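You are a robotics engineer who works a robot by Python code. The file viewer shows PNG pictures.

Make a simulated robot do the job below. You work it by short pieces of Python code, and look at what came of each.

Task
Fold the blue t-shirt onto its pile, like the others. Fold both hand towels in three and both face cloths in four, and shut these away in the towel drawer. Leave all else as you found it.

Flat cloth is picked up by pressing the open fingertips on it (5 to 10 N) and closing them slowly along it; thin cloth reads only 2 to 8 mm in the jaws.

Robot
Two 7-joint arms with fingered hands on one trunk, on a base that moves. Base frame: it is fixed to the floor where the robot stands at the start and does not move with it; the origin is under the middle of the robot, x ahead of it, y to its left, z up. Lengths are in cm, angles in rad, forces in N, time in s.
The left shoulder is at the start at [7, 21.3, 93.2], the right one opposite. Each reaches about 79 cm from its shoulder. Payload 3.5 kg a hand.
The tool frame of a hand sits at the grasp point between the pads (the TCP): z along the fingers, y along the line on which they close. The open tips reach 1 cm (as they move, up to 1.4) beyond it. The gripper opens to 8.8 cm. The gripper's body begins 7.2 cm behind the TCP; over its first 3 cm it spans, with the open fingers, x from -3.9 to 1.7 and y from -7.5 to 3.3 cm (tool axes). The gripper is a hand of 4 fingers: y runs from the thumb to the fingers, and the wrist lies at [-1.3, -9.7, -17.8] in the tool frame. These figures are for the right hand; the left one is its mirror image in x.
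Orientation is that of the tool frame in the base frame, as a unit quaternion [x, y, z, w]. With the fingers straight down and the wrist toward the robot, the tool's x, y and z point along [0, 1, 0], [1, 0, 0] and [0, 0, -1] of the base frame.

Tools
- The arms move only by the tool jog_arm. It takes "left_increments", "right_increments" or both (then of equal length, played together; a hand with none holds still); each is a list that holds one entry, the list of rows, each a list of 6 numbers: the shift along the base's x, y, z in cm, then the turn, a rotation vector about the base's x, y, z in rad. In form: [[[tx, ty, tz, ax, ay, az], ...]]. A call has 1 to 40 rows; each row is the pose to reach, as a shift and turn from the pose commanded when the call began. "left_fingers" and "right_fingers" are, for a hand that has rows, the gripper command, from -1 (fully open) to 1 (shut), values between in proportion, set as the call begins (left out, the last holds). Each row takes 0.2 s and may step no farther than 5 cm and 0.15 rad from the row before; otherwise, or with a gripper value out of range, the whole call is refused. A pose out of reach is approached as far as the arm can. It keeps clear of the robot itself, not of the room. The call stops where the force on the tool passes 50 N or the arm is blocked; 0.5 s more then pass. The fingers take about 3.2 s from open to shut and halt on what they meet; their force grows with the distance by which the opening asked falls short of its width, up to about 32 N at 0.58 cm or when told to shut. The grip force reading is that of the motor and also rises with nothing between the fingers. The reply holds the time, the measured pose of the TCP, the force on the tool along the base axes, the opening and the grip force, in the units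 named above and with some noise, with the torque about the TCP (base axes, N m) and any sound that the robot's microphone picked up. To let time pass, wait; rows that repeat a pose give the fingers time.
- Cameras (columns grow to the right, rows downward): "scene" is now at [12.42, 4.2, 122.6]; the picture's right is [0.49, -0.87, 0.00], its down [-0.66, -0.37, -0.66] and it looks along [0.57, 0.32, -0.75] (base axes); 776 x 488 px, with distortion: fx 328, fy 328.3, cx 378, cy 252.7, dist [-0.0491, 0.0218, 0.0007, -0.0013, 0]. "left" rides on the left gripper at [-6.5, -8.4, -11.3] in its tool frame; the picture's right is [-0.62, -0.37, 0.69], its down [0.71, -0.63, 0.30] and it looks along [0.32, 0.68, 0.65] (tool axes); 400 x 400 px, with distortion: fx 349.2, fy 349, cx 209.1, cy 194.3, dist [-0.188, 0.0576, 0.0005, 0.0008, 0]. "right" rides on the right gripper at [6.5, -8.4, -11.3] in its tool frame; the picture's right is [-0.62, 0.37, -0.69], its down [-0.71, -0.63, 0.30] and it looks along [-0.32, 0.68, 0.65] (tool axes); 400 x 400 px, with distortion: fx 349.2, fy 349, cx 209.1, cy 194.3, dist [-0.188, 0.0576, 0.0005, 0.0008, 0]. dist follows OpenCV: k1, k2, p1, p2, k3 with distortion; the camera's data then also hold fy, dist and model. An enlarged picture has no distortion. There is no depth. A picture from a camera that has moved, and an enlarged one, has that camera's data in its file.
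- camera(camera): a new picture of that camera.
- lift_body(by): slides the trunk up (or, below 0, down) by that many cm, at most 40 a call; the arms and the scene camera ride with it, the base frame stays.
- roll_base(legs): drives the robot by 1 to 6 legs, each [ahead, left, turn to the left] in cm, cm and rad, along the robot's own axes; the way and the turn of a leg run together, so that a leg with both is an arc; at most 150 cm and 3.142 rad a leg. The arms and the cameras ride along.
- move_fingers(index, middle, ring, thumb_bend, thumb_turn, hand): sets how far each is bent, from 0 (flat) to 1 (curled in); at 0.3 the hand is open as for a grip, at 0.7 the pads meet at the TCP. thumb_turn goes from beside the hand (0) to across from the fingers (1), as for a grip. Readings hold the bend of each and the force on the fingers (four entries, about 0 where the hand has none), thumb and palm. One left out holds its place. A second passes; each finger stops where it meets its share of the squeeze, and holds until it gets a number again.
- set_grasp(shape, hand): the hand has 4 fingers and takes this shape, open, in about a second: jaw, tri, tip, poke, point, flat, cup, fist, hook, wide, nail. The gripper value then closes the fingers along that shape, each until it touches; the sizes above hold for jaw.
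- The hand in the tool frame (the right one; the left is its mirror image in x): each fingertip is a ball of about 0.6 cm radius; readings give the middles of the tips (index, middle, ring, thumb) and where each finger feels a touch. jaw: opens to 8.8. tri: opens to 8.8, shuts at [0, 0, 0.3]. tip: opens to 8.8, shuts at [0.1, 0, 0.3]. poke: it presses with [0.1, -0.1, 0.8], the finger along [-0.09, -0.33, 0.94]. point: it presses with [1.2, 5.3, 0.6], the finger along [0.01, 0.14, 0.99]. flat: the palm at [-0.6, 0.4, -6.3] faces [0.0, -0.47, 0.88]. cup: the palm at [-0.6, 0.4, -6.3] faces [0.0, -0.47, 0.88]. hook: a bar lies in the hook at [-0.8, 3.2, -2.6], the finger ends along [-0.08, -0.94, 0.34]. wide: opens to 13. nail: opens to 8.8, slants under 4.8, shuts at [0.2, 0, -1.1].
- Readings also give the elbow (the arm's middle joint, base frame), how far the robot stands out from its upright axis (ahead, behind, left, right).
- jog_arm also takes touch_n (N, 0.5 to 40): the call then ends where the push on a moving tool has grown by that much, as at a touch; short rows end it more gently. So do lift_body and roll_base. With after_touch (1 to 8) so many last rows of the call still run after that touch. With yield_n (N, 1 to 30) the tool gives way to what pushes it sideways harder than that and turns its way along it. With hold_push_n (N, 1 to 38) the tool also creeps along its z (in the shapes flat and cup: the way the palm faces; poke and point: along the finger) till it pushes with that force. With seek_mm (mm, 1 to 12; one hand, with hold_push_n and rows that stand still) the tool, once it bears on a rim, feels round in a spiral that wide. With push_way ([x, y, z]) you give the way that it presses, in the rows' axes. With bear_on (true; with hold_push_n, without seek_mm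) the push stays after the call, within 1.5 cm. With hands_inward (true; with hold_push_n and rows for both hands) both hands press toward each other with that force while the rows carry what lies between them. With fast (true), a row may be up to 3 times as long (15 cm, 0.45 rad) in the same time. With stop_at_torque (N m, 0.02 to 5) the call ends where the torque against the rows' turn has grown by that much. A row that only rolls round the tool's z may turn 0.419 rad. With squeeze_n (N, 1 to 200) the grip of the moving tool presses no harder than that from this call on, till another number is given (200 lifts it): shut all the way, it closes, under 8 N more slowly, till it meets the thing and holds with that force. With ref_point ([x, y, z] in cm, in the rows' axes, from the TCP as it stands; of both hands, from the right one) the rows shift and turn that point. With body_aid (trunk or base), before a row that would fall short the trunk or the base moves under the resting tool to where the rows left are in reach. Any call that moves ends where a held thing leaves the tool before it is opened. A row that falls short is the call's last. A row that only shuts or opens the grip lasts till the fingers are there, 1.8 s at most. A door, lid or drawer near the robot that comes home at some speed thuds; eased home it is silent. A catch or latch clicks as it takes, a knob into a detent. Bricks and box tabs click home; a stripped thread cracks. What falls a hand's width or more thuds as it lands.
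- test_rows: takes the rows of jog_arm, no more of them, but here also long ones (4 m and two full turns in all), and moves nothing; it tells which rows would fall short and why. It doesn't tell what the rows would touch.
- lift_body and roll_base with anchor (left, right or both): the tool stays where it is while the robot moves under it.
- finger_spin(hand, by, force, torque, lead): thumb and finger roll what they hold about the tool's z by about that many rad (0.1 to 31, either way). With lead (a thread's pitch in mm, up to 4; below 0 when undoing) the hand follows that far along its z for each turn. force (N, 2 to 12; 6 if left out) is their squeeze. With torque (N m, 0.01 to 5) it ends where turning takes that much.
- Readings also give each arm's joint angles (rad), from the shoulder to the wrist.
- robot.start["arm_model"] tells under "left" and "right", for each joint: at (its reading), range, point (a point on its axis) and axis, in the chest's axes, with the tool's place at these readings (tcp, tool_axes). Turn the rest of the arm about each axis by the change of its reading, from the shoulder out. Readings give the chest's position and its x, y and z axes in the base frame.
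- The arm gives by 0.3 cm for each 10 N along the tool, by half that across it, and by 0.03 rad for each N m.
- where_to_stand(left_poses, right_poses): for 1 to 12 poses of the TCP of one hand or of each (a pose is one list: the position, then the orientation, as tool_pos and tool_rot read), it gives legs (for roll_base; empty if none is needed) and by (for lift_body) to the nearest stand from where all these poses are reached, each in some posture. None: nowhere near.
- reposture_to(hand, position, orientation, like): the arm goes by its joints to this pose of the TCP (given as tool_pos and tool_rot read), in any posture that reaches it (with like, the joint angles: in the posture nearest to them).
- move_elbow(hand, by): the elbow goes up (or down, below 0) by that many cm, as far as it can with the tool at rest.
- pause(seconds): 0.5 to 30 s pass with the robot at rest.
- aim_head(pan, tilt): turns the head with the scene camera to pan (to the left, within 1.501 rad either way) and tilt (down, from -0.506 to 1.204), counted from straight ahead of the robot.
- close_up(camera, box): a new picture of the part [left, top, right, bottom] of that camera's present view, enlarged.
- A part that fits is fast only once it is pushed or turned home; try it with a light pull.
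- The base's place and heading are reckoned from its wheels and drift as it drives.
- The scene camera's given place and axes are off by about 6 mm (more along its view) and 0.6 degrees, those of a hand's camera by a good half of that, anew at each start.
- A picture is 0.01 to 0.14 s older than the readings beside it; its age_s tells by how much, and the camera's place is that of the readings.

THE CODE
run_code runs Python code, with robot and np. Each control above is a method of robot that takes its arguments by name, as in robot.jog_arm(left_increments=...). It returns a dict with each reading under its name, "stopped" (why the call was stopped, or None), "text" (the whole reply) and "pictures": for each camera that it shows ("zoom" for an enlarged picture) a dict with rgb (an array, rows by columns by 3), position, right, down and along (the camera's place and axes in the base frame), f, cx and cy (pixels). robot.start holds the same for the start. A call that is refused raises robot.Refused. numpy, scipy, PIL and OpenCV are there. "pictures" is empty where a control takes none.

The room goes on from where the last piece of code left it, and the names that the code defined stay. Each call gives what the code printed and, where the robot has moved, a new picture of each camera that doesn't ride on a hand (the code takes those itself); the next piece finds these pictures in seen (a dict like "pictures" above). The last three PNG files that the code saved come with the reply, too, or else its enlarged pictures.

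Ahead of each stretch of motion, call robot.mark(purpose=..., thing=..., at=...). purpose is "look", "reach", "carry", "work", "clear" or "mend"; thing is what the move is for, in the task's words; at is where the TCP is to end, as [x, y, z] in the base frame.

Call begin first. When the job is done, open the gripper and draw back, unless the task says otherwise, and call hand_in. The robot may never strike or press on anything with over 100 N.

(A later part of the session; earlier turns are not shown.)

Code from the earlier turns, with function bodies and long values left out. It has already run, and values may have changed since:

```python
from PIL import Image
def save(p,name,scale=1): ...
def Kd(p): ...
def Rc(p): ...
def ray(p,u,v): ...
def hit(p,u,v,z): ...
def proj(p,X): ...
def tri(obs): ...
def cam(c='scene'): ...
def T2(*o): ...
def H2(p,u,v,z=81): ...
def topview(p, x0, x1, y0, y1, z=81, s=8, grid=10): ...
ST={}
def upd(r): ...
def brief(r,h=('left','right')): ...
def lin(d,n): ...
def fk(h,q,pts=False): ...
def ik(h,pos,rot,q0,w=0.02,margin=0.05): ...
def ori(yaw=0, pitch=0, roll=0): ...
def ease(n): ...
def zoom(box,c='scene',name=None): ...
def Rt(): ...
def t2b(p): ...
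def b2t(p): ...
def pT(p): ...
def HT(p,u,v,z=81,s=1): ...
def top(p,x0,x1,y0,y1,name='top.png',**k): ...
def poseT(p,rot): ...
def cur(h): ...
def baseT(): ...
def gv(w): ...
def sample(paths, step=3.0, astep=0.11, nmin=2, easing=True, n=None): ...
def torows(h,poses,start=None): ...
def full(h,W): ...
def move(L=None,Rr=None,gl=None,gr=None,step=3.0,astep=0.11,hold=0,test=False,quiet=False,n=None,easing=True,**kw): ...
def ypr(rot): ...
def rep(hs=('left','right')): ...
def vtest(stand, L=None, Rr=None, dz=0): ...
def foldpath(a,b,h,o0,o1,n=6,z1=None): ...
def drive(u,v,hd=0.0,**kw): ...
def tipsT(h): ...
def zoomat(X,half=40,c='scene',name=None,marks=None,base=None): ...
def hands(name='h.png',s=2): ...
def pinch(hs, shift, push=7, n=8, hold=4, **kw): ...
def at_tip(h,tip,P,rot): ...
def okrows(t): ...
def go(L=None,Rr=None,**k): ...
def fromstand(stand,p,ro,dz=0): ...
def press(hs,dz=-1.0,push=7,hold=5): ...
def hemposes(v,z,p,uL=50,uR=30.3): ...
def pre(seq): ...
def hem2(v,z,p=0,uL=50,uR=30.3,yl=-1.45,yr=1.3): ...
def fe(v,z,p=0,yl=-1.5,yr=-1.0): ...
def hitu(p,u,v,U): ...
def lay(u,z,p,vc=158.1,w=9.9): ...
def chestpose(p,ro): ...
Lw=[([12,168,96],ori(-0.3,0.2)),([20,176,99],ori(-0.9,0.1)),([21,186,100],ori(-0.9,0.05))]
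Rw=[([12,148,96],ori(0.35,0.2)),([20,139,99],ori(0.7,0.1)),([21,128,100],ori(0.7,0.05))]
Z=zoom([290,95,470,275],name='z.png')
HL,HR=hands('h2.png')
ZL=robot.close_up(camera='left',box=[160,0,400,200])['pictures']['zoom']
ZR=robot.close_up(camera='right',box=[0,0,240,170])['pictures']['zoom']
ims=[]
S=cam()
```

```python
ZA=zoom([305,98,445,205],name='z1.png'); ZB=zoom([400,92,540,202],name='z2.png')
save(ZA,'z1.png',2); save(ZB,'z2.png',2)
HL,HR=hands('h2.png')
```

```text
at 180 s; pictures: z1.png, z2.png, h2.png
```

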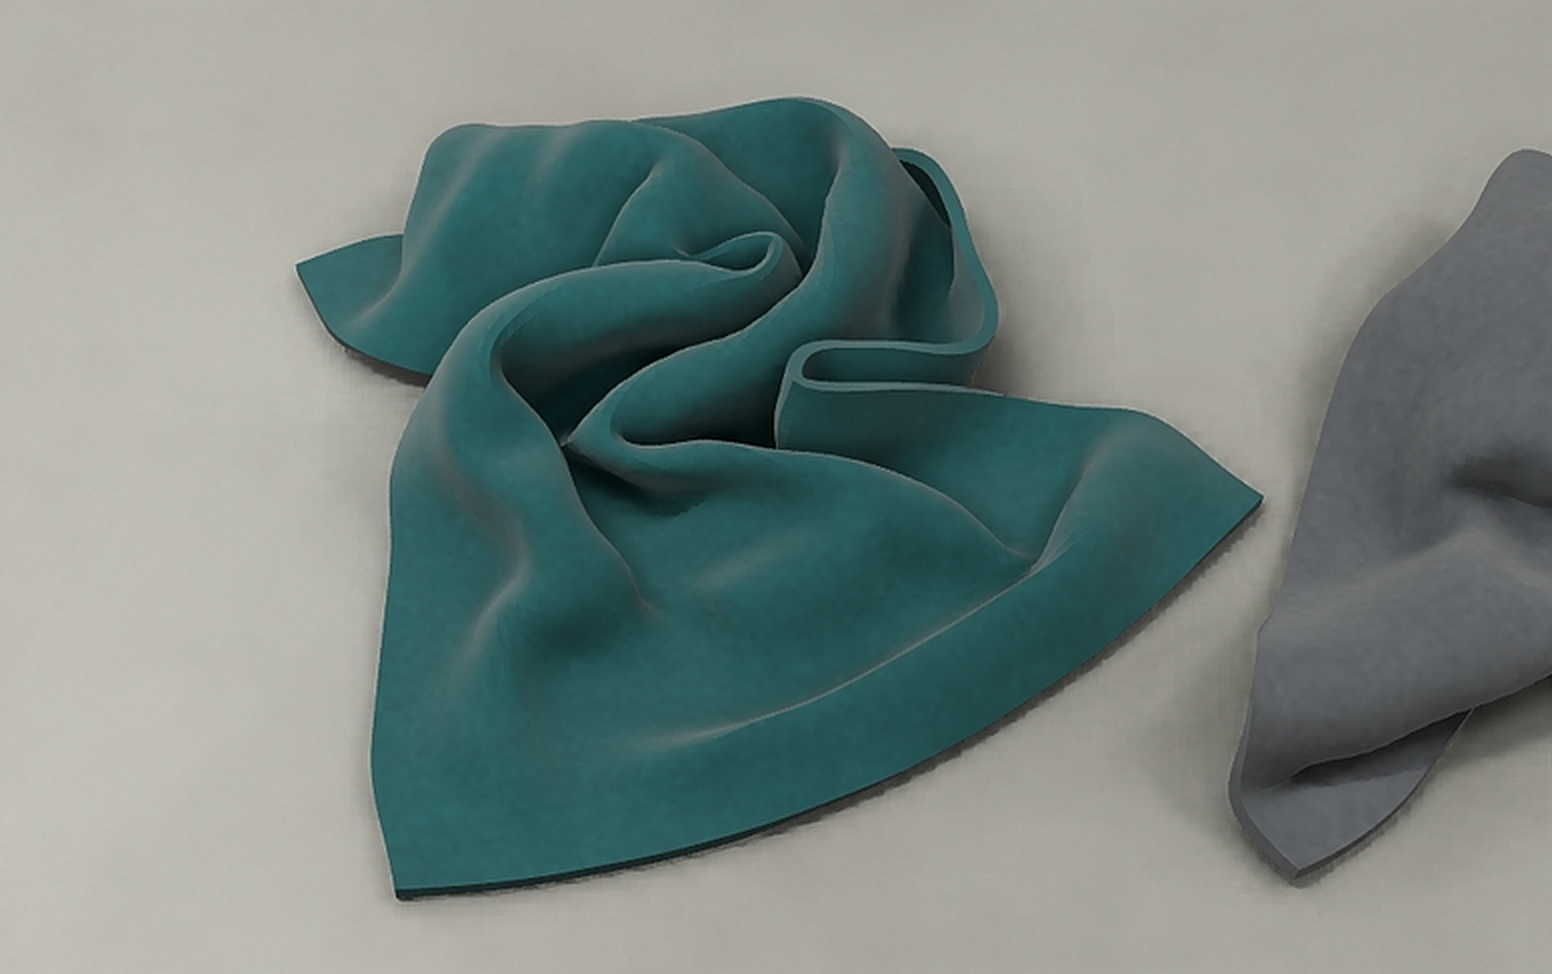

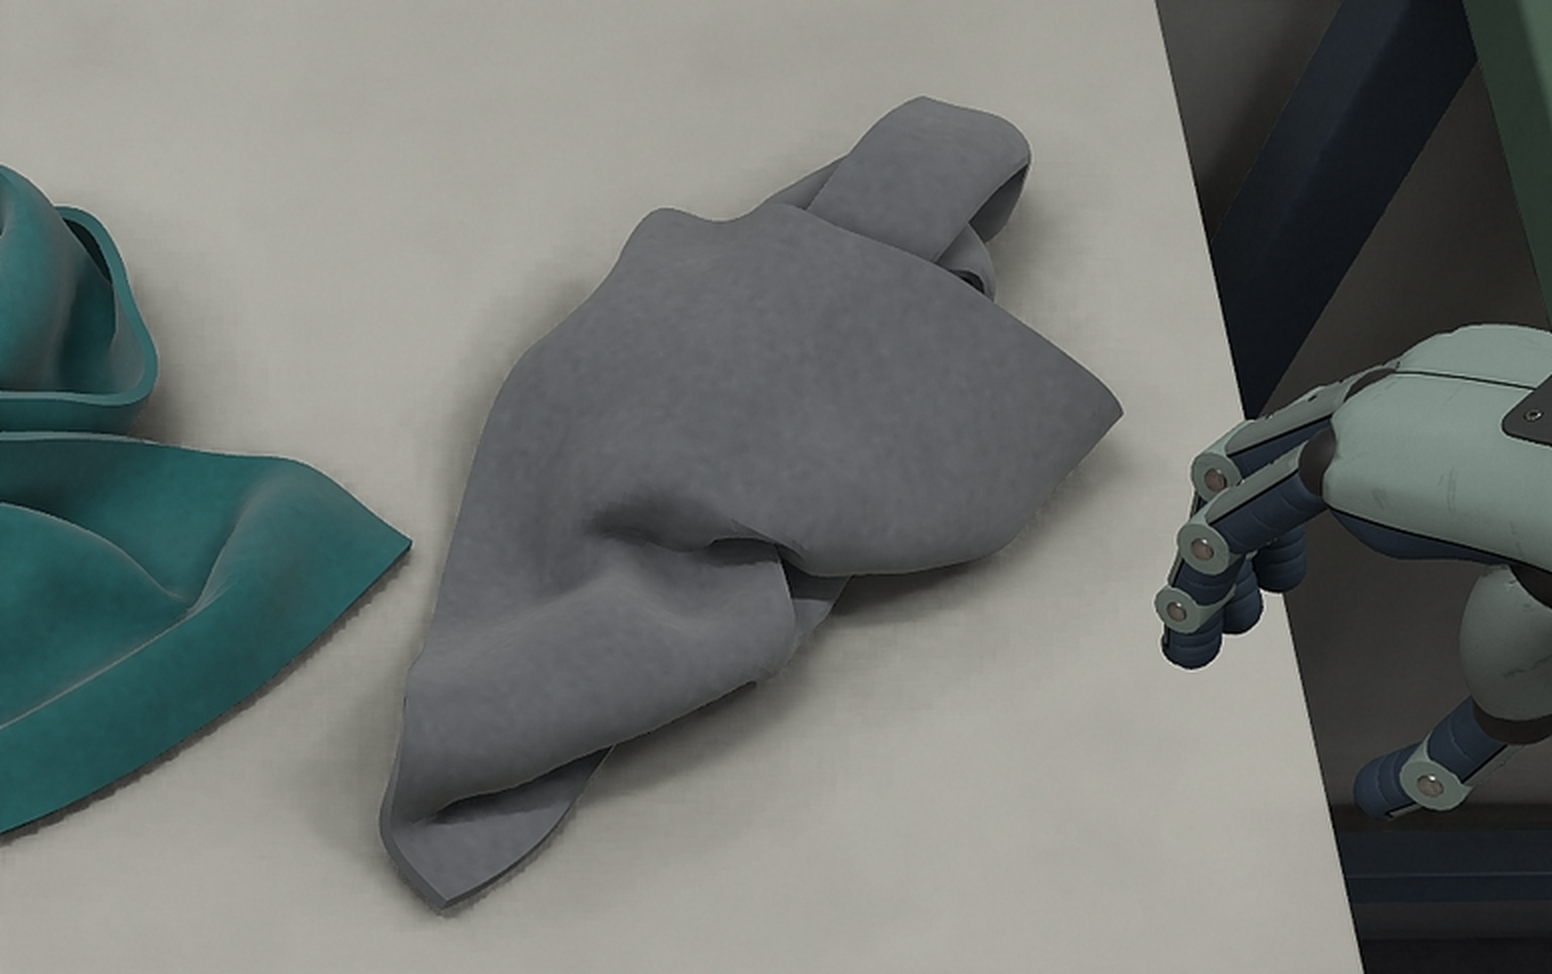

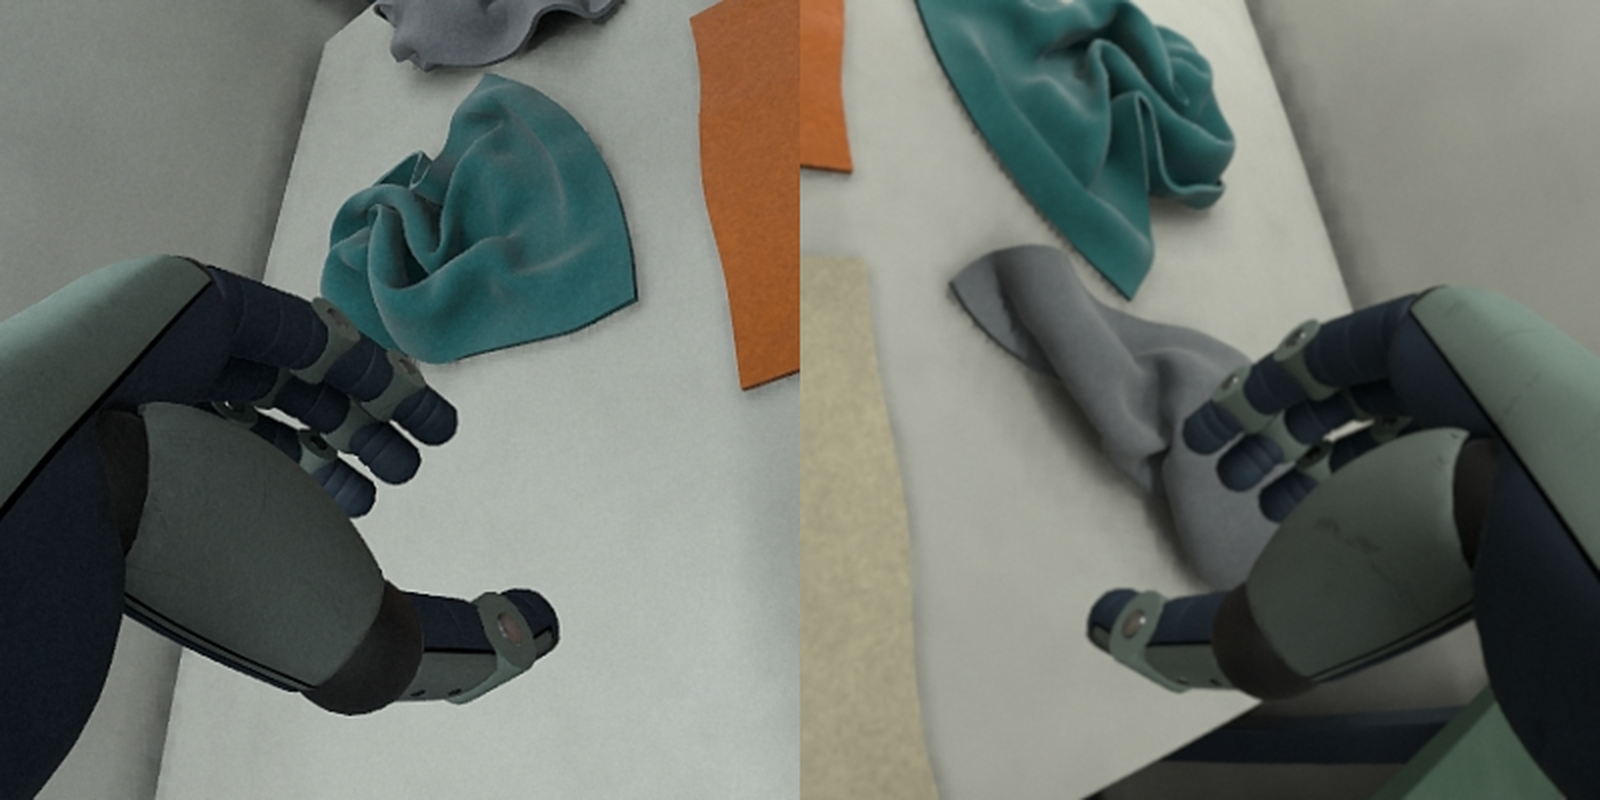

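```python
print(HT(ZA,398,892,80.4,2),HT(ZA,1263,495,80.4,2),HT(ZA,560,868,80.4,2),HT(ZA,1150,600,80.4,2),HT(ZA,1150,412,81,2),HT(ZA,372,760,80.4,2))
robot.mark(purpose='reach',thing='teal hand towel',at=list(t2b([37.5,52.5,82])))
r=drive(-10,43,0.0)
Lw=[([37,60,94],ori(-0.3)),([37.3,52.3,86.5],ori(0.1))]
Rw=[([44,25,94],ori(0.75)),([48,32.8,86.5],ori(0.8))]
r=go(Lw,Rw,gl=gv(4.0),gr=gv(4.0),step=3.2)
HL,HR=hands('h2.png')
```

```text
[33.5 54.2 80.4] [47.4 28.4 80.4] [34.3 49.6 80.4] [43.5 32.  80.4] [50.  31.8 81. ] [38.  55.2 80.4]
t 182.3 stopped: None baseT [-9.48 42.13  0.  ] chest z 127.17
   left [ 38.6  71.  100. ] ypr [-0.9   0.05  0.  ] F [-0.3, -0.1, 0.2] gap 4.08 grip 0.0 ff [0.0, 0.0, 0.0, 0.0, 0.0, 0.0] q [2.31, 0.52, -0.26, 1.83, -0.58, -0.24, -1.3]
   right [ 39.1  13.1 100. ] ypr [0.71 0.05 0.  ] F [-0.5, -0.1, 0.6] gap 4.02 grip 0.0 ff [0.0, 0.0, 0.0, 0.0, 0.0, 0.1] q [2.38, 0.76, -0.06, 1.9, -0.21, -0.15, -1.32]
t 185.6 stopped: None baseT [-9.49 42.13  0.  ] chest z 127.17
   left [37.3 52.4 86.5] ypr [ 0.09 -0.   -0.  ] F [0.0, 0.0, -0.2] gap 4.08 grip 0.0 ff [0.1, 0.0, 0.0, 0.0, 0.1, 0.0] q [1.84, -0.12, 0.4, 1.87, 0.59, 0.62, 0.4]
   right [47.9 32.8 86.5] ypr [ 0.8  -0.    0.01] F [0.0, 0.0, 0.3] gap 4.02 grip 0.2 ff [0.0, 0.1, 0.0, 0.1, 0.0, 0.1] q [1.7, 0.2, 0.38, 1.32, -0.14, -0.02, -0.99]
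at 186 s; pictures: scene, h2.png
```

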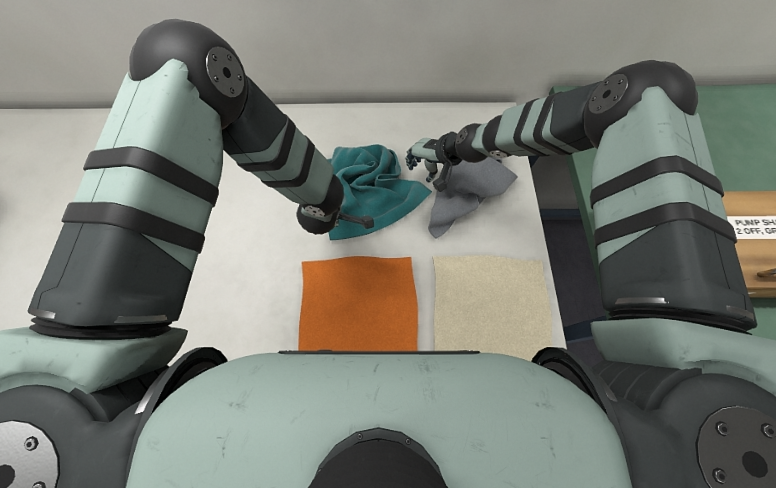

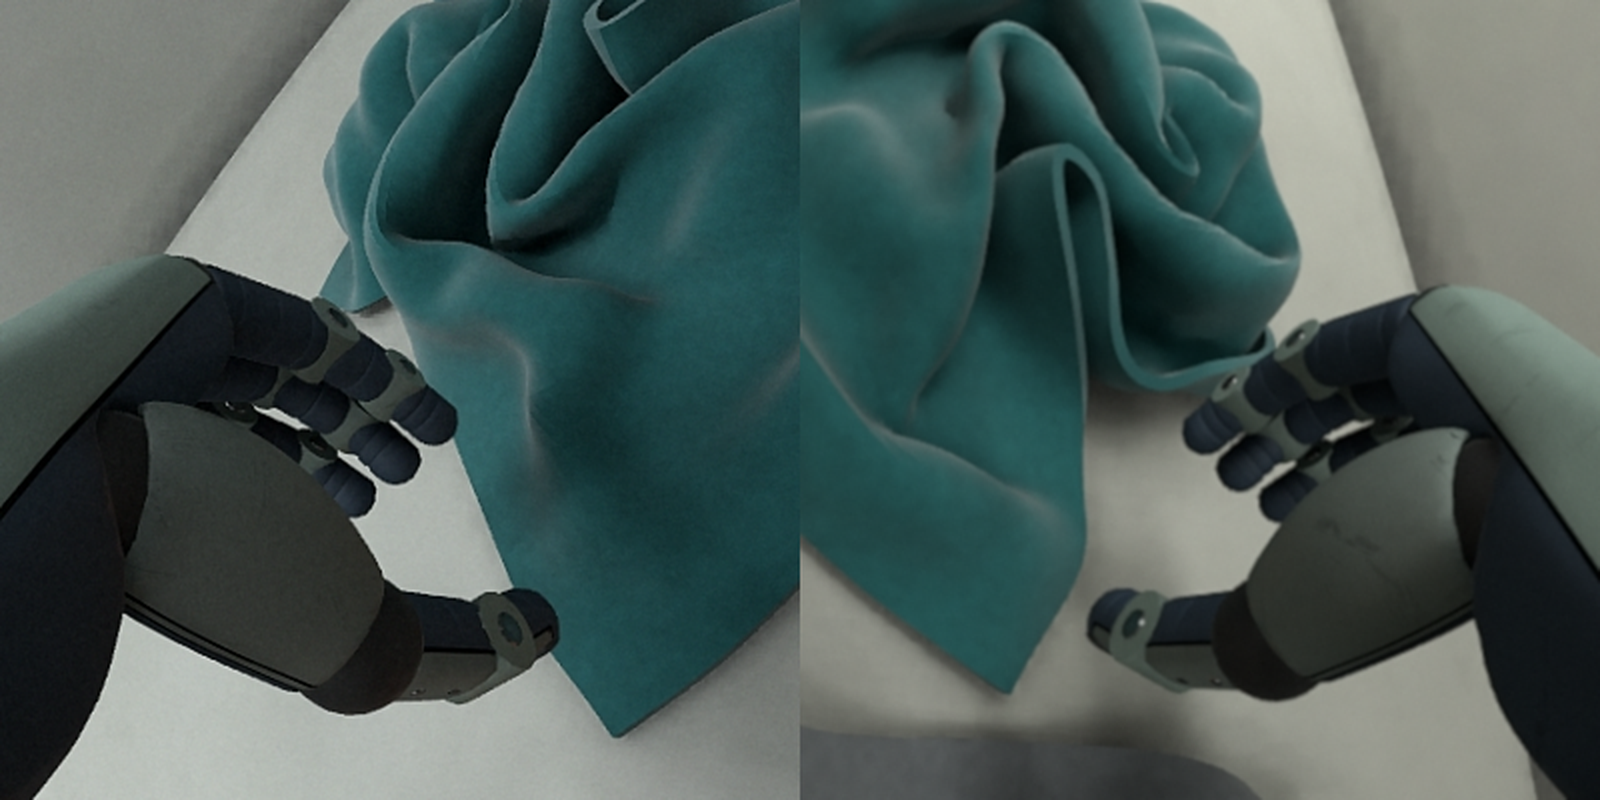

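```python
print('L corner',HT(HL,617,738,80.4,2),'short',HT(HL,798,585,80.4,2),'long',HT(HL,510,580,80.4,2),HT(HL,460,440,80.4,2))
print('R corner',HT(HR,1010-800,692,80.4,2),'short',HT(HR,2,535,80.4,2),'long',HT(HR,1082-800,560,81,2),HT(HR,1084-800,420,80.6,2))
print(tipsT('left'),tipsT('right'))
```

```text
L corner [32.8 54.2 80.4] short [33.5 48.2 80.4] long [38.3 55.2 80.4] [43.6 54.7 80.4]
R corner [46.2 29.3 80.4] short [41.4 33.7 80.4] long [48.6 32.5 81. ] [49.6 36.7 80.6]
[[40.05 52.17 86.2 ]
 [39.84 53.56 86.17]
 [39.75 54.95 86.42]
 [34.65 52.17 86.25]] [[49.35 35.   86.14]
 [50.34 34.02 86.16]
 [51.35 33.11 86.44]
 [46.03 30.93 86.17]]
at 186 s; pictures: none, as the robot has not moved
```

```python
r=go([([36.65,52.2,82.2],ori(0.1))],[([46.7,33.8,82.2],ori(0.88))],step=1.8)
r=press(('left','right'),-0.7,push=7)
HL,HR=hands('h1.png')
robot.mark(purpose='carry',thing='teal hand towel',at=list(t2b([58,130,128])))
r=pinch(('left','right'),dict(left=(1.0,0.1),right=(0.6,0.8)),n=8,hold=4,push=7,squeeze_n=22)
print(ST['left_fingertips'],ST['right_fingertips'])
HL,HR=hands('h2.png')
```

```text
t 187.4 stopped: None baseT [-9.49 42.13  0.  ] chest z 127.17
   left [36.6 52.1 82.2] ypr [ 0.1  0.  -0. ] F [-0.2, -0.1, 0.0] gap 4.08 grip 0.0 ff [0.0, 0.0, 0.0, 0.1, 0.1, 0.1] q [1.7, -0.15, 0.37, 1.76, 0.59, 0.67, 0.41]
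   right [46.8 33.7 82.2] ypr [ 0.89  0.   -0.01] F [0.0, -0.2, 0.1] gap 4.02 grip 0.0 ff [0.0, 0.0, 0.1, 0.1, 0.1, 0.0] q [1.57, 0.16, 0.35, 1.2, -0.22, -0.04, -1.07]
t 189.1 stopped: None baseT [-9.49 42.13  0.  ] chest z 127.18
   left [36.7 52.2 81.3] ypr [ 0.1   0.01 -0.  ] F [-0.3, 0.5, 8.1] gap 3.94 grip 0.0 ff [0.0, 0.0, 0.0, 0.0, 0.1, 0.1] q [1.66, -0.15, 0.35, 1.72, 0.57, 0.67, 0.39]
   right [46.9 33.8 81.2] ypr [ 0.89  0.01 -0.01] F [-0.8, -0.7, 7.9] gap 3.98 grip 0.0 ff [0.0, 0.0, 0.0, 0.0, 0.0, 0.0] q [1.52, 0.15, 0.35, 1.14, -0.23, -0.06, -1.07]
  >> left_mean force: [-0.42, 0.41, 8.01]
  >> right_mean force: [-0.58, -0.51, 7.56]
t 192.0 stopped: None baseT [-9.49 42.13  0.  ] chest z 127.17
   left [37.6 52.3 81.3] ypr [ 0.1   0.01 -0.  ] F [-1.5, -0.2, 6.2] gap 0.0 grip 22.1 ff [0.0, 0.1, 0.1, 0.0, 0.1, 0.0] q [1.66, -0.15, 0.34, 1.7, 0.55, 0.65, 0.37]
   right [47.5 34.6 81.3] ypr [ 0.89  0.   -0.01] F [0.1, 0.2, 6.1] gap 0.0 grip 22.0 ff [0.1, 0.1, 0.1, 0.0, 0.1, 0.0] q [1.51, 0.13, 0.36, 1.1, -0.22, -0.08, -1.05]
  >> left_mean force: [-1.03, -0.27, 6.39]
  >> right_mean force: [0.3, 0.19, 6.75]
[[-0.61, 0.25, 0.3], [0.8, 0.17, 0.25], [2.38, -0.03, 0.01], [-0.04, -1.0, 0.33]] [[0.57, 0.2, 0.23], [-0.85, 0.21, 0.38], [-2.32, -0.13, -0.03], [-0.01, -1.14, 0.32]]
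at 192 s; pictures: scene, h1.png, h2.png
```

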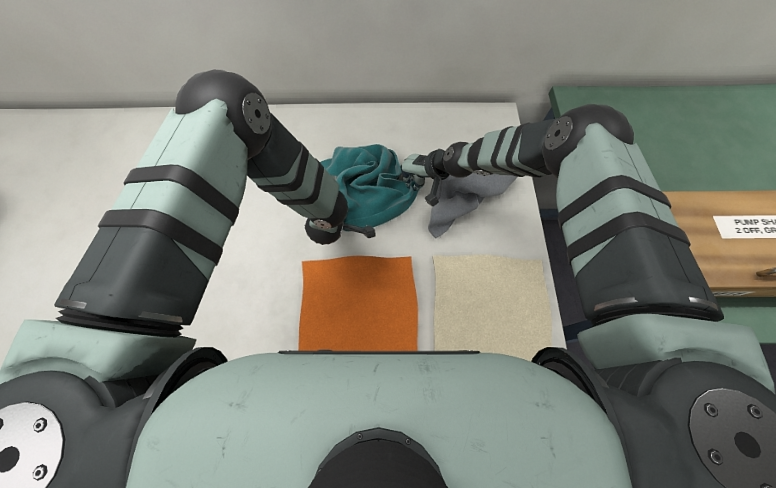

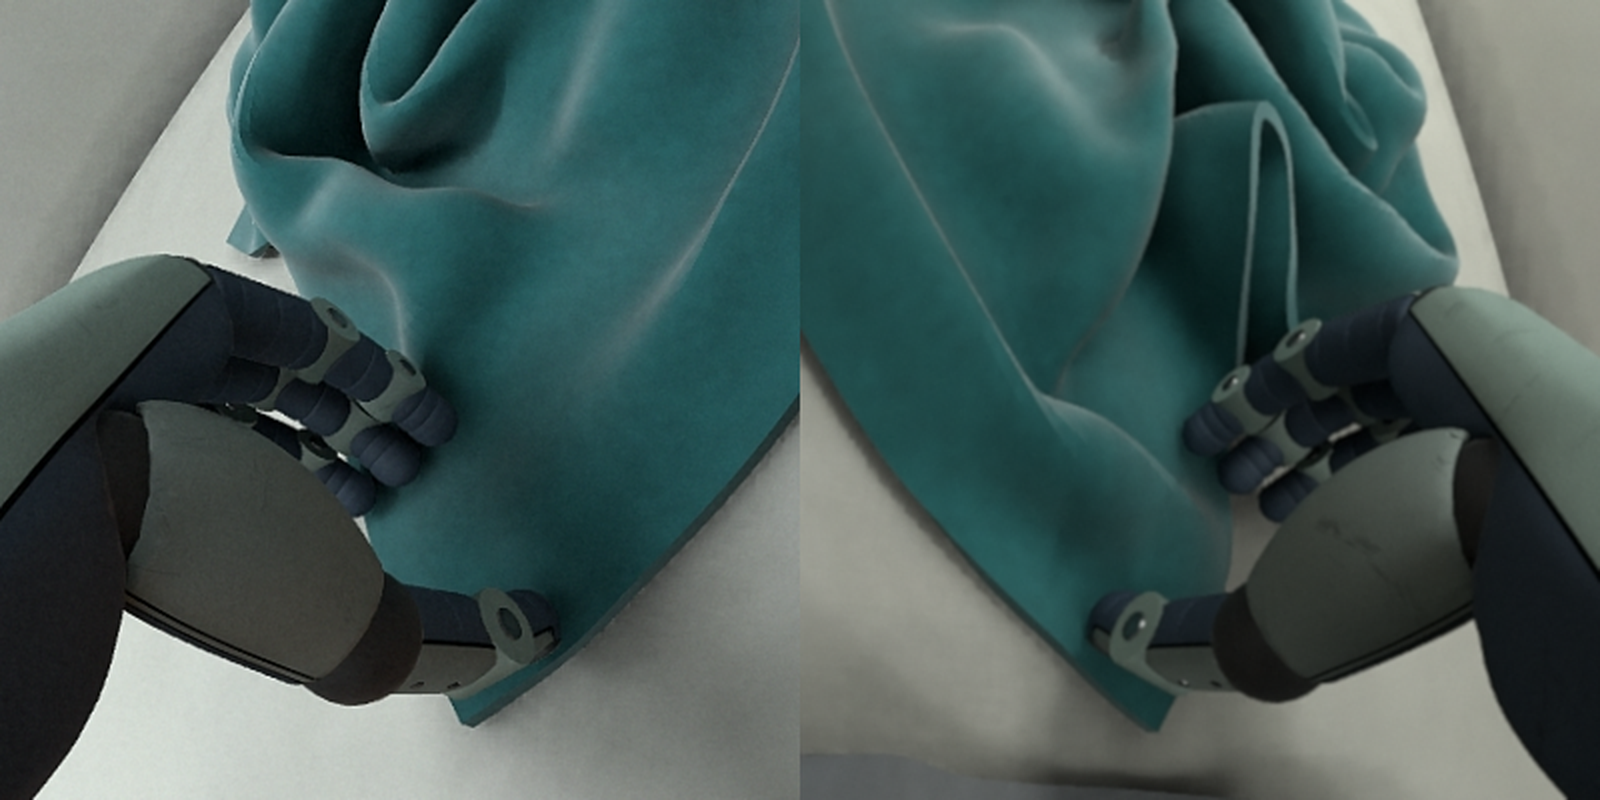

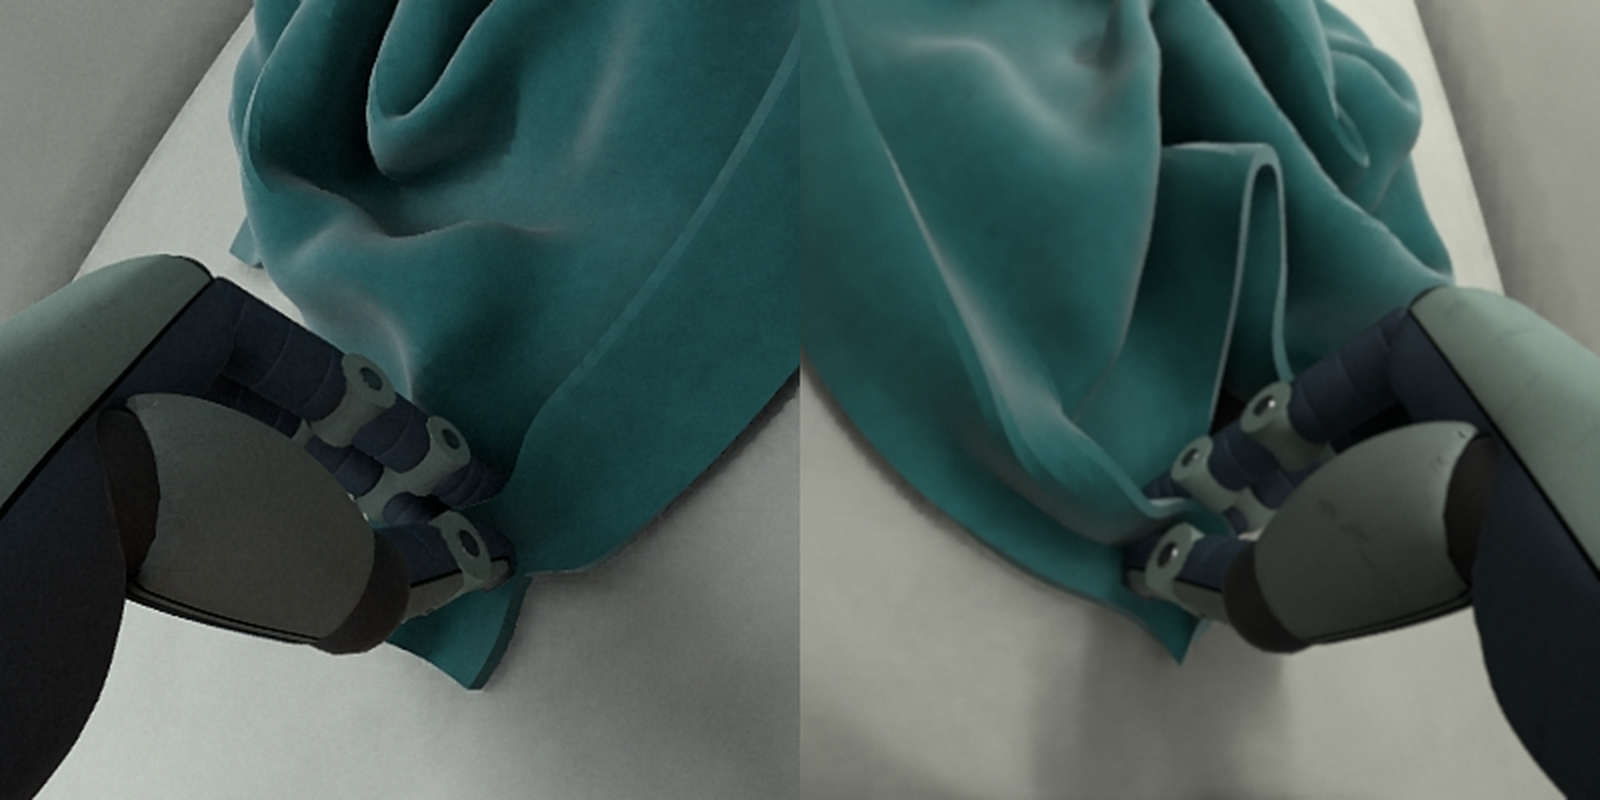

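```python
def pair(u,vc,z,p=0,w=12,yl=-0.1,yr=0.1): return ([u,vc+w,z],ori(yl,p)),([u,vc-w,z],ori(yr,p))
Lw=[([41,53.5,90],ori(0.05,0.05))]; Rw=[([48,33,90],ori(0.65,0.05))]
L_,R_=pre([pair(48,44,105,0.25,11.6,-0.1,0.25),pair(52,44,131,0.55,12,-0.15,0.15)])
r=go(Lw+L_,Rw+R_,step=3.0)
r=upd(robot.aim_head(pan=0,tilt=0.9))
S=cam(); save(S,'s.png',2); HL,HR=hands('h2.png')
```

```text
t 196.7 stopped: None baseT [-9.49 42.13  0.  ] chest z 127.12
   left [ 52.   55.9 130.8] ypr [-0.15  0.54 -0.  ] F [-0.2, -2.8, -0.9] gap 0.0 grip 21.8 ff [0.0, 0.0, 0.0, 0.1, 0.0, 0.0] q [2.82, 0.16, 0.29, 1.85, 0.16, 0.2, -0.16]
   right [ 51.9  32.  130.7] ypr [0.15 0.54 0.  ] F [0.0, 2.8, -0.4] gap 0.0 grip 22.1 ff [0.0, 0.0, 0.1, 0.1, 0.0, 0.0] q [2.67, 0.34, 0.66, 1.82, 0.52, 0.26, -0.28]
at 200 s; pictures: scene, s.png, h2.png
```

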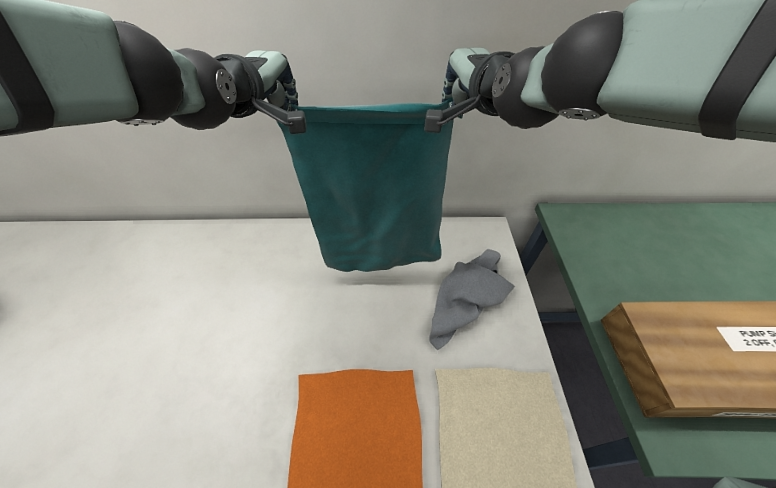

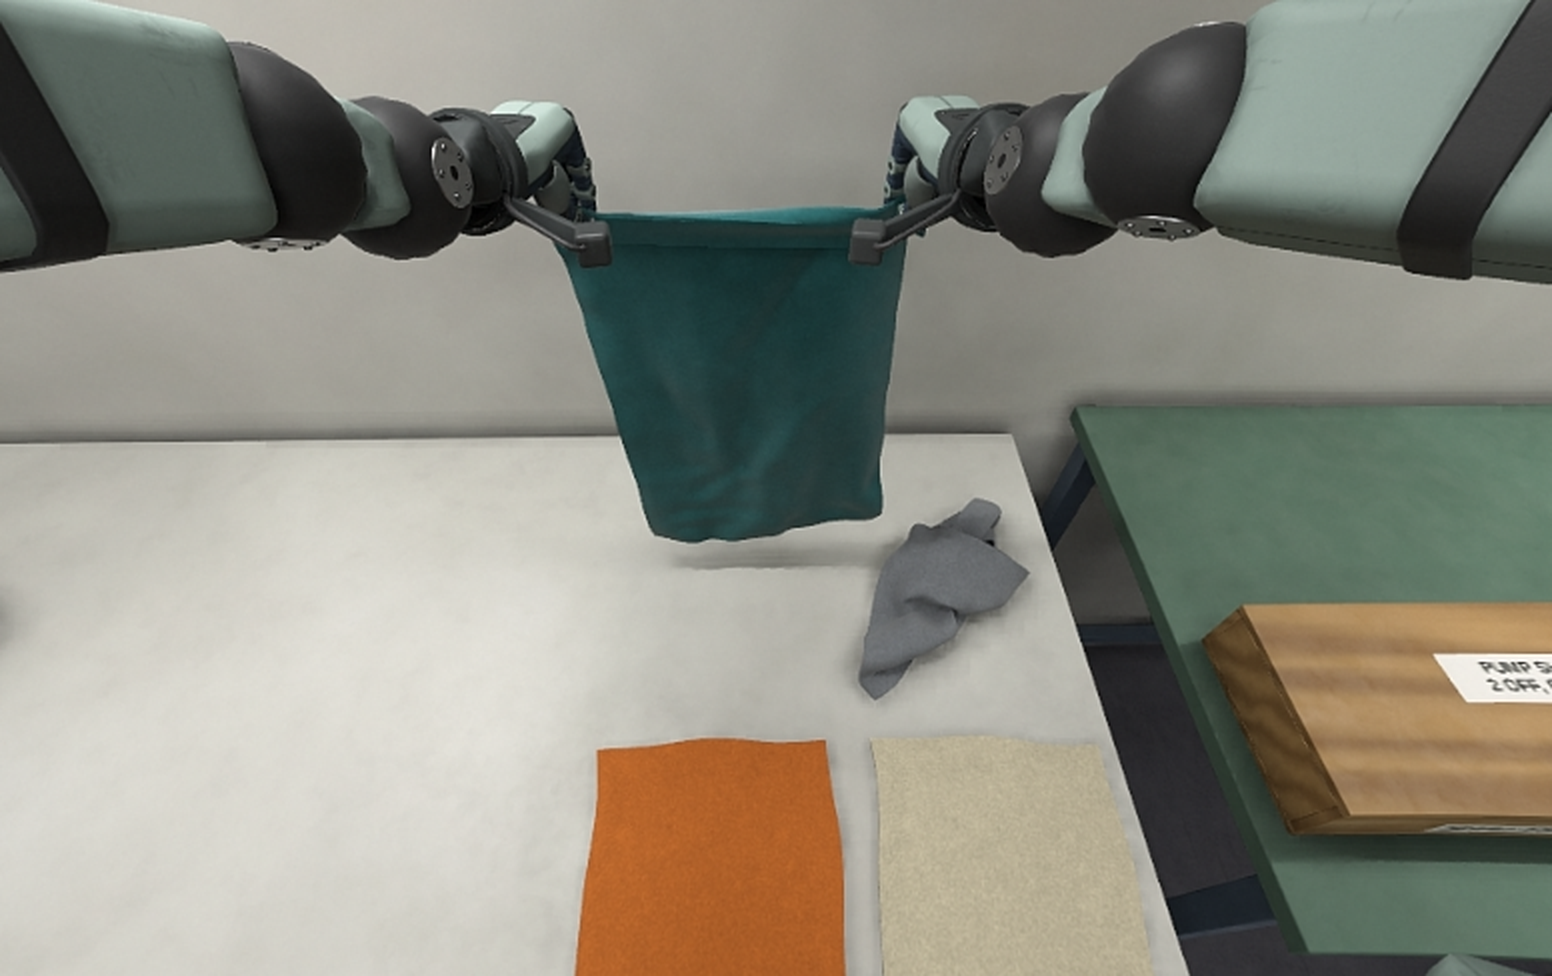

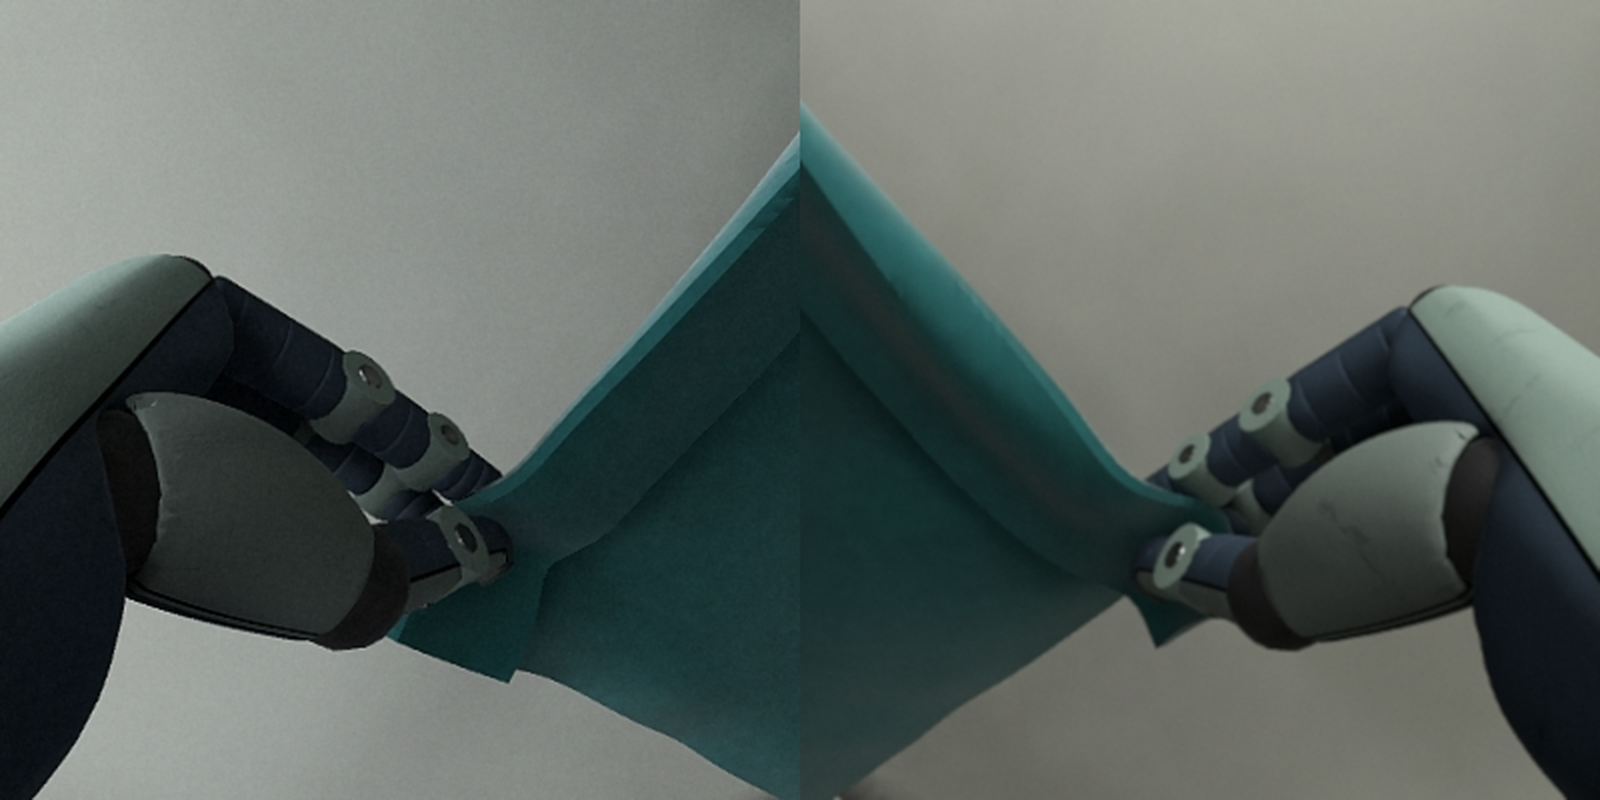

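```python
for u,v in((650,532),(720,541),(882,515)): print(hitu(S,u/2,v/2,52))
r=drive(-13,117,0)
S=cam(); save(S,'s.png',2)
```

```text
[52.  55.9 89.1]
[52.  47.1 87.1]
[52.  27.2 92.7]
t 206.6 stopped: None baseT [-12.97 117.5    0.01] chest z 127.11
   left [ 49.  131.1 130.8] ypr [-0.15  0.54 -0.  ] F [0.1, -2.8, -0.8] gap 0.0 grip 21.7 ff [0.0, 0.1, 0.0, 0.0, 0.0, 0.0] q [2.82, 0.16, 0.29, 1.85, 0.16, 0.2, -0.16]
   right [ 48.9 107.2 130.7] ypr [0.15 0.54 0.  ] F [0.0, 2.8, -0.4] gap 0.0 grip 21.9 ff [0.0, 0.0, 0.0, 0.0, 0.1, 0.1] q [2.67, 0.34, 0.66, 1.82, 0.52, 0.26, -0.28]
at 207 s; pictures: scene, s.png
```

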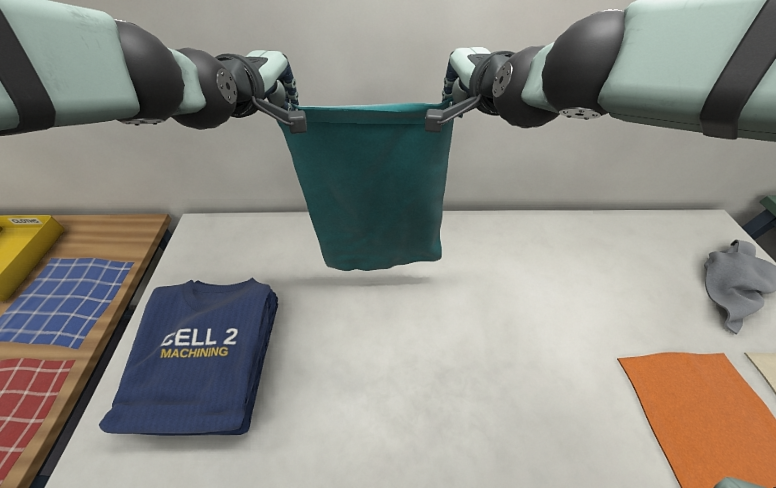

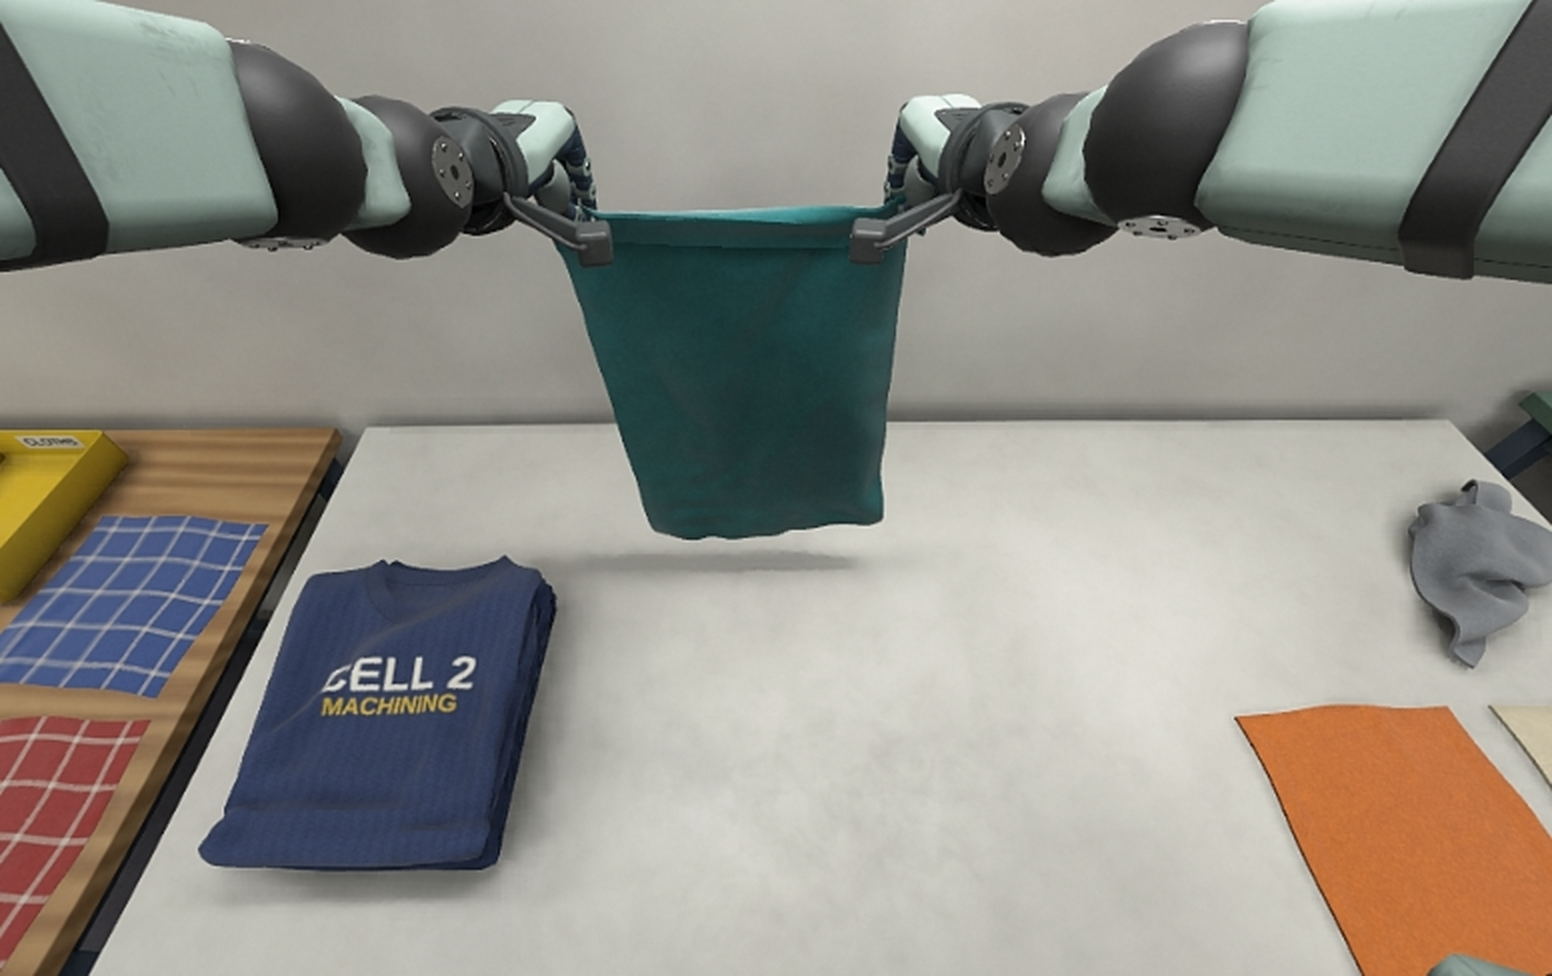

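```python
robot.mark(purpose='work',thing='teal hand towel',at=list(t2b([24,129,92])))
def tp(u,z,p,vc=118,w=11.8): return pair(u,vc,z,p,w,-0.15,0.15)
L_,R_=pre([tp(57,128,0.55),tp(59,123.5,0.55),tp(54,119.5,0.5),tp(44,110.5,0.4),tp(33,100,0.25),tp(25,92.5,0.15)])
r=go(L_,R_,step=2.2)
r=upd(robot.aim_head(pan=0,tilt=1.15))
S=cam(); Z=zoom([270,120,490,330],name='z.png'); top(Z,15,65,95,140,s=14,z=80.3,grid=5)
```

```text
t 215.8 stopped: None baseT [-12.97 117.51   0.01] chest z 127.09
   left [ 25.1 130.   92.5] ypr [-0.15  0.15 -0.  ] F [-0.1, -0.4, -0.2] gap 0.0 grip 21.7 ff [0.1, 0.1, 0.1, 0.0, 0.1, 0.1] q [1.92, -0.19, 0.4, 2.38, 0.92, 1.15, 0.75]
   right [ 25.  106.4  92.5] ypr [ 0.15  0.15 -0.  ] F [0.3, 0.6, -0.1] gap 0.0 grip 22.3 ff [0.0, 0.0, 0.0, 0.0, 0.1, 0.1] q [1.83, -0.06, 0.55, 2.37, 1.16, 1.13, 0.77]
at 217 s; pictures: scene, z.png, top.png
```

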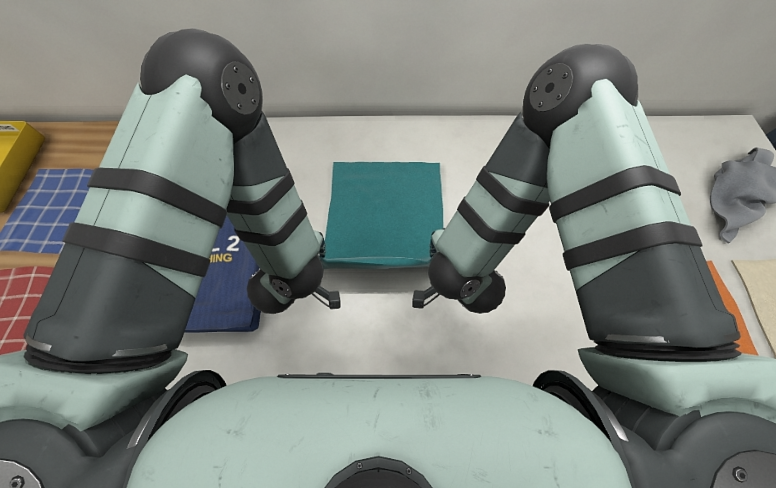

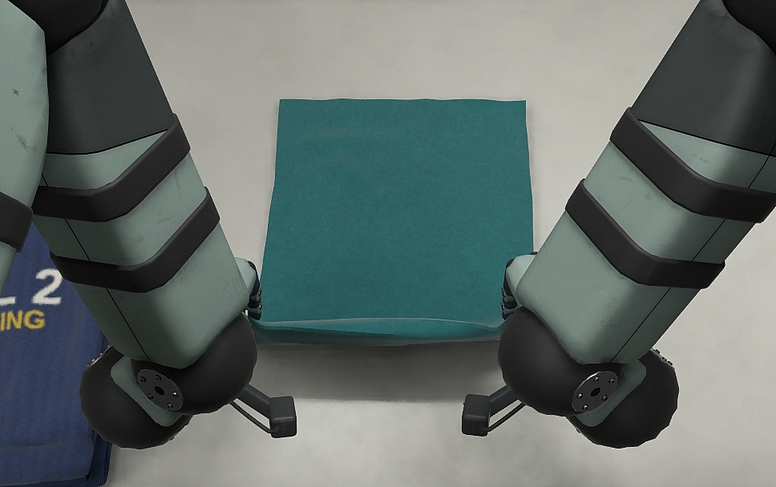

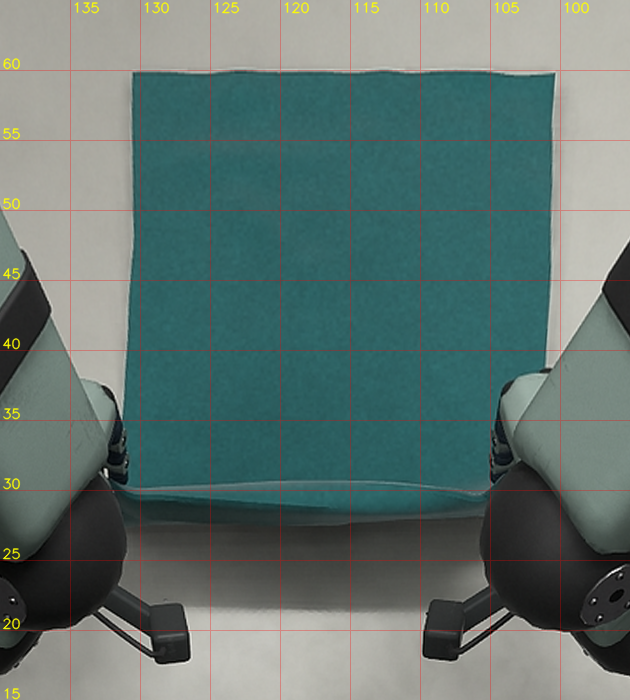

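```python
L_,R_=pre([tp(25,89.5,0.1,117.7),tp(28.5,87,0.05,117.2),tp(32.3,84.6,0,116.8),tp(33.6,82.9,0,116.7)])
r=go(L_,R_,step=1.6)
S=cam(); Z=zoom([270,120,490,330],name='z.png'); top(Z,15,65,95,140,s=14,z=80.6,grid=5); HL,HR=hands('h2.png')
```

```text
t 220.4 stopped: None baseT [-12.97 117.51   0.01] chest z 127.03
   left [ 33.5 128.4  82.9] ypr [-0.15 -0.    0.  ] F [0.2, -1.0, 0.9] gap 0.0 grip 21.9 ff [0.0, 0.0, 0.0, 0.1, 0.0, 0.0] q [1.78, -0.16, 0.16, 1.84, 0.17, 0.7, 0.06]
   right [ 33.6 104.9  82.8] ypr [ 0.15 -0.   -0.  ] F [-0.2, 1.2, 0.3] gap 0.0 grip 21.8 ff [0.0, 0.0, 0.0, 0.1, 0.0, 0.0] q [1.76, 0.01, 0.22, 1.85, 0.14, 0.73, -0.13]
at 220 s; pictures: scene, z.png, top.png, h2.png
```

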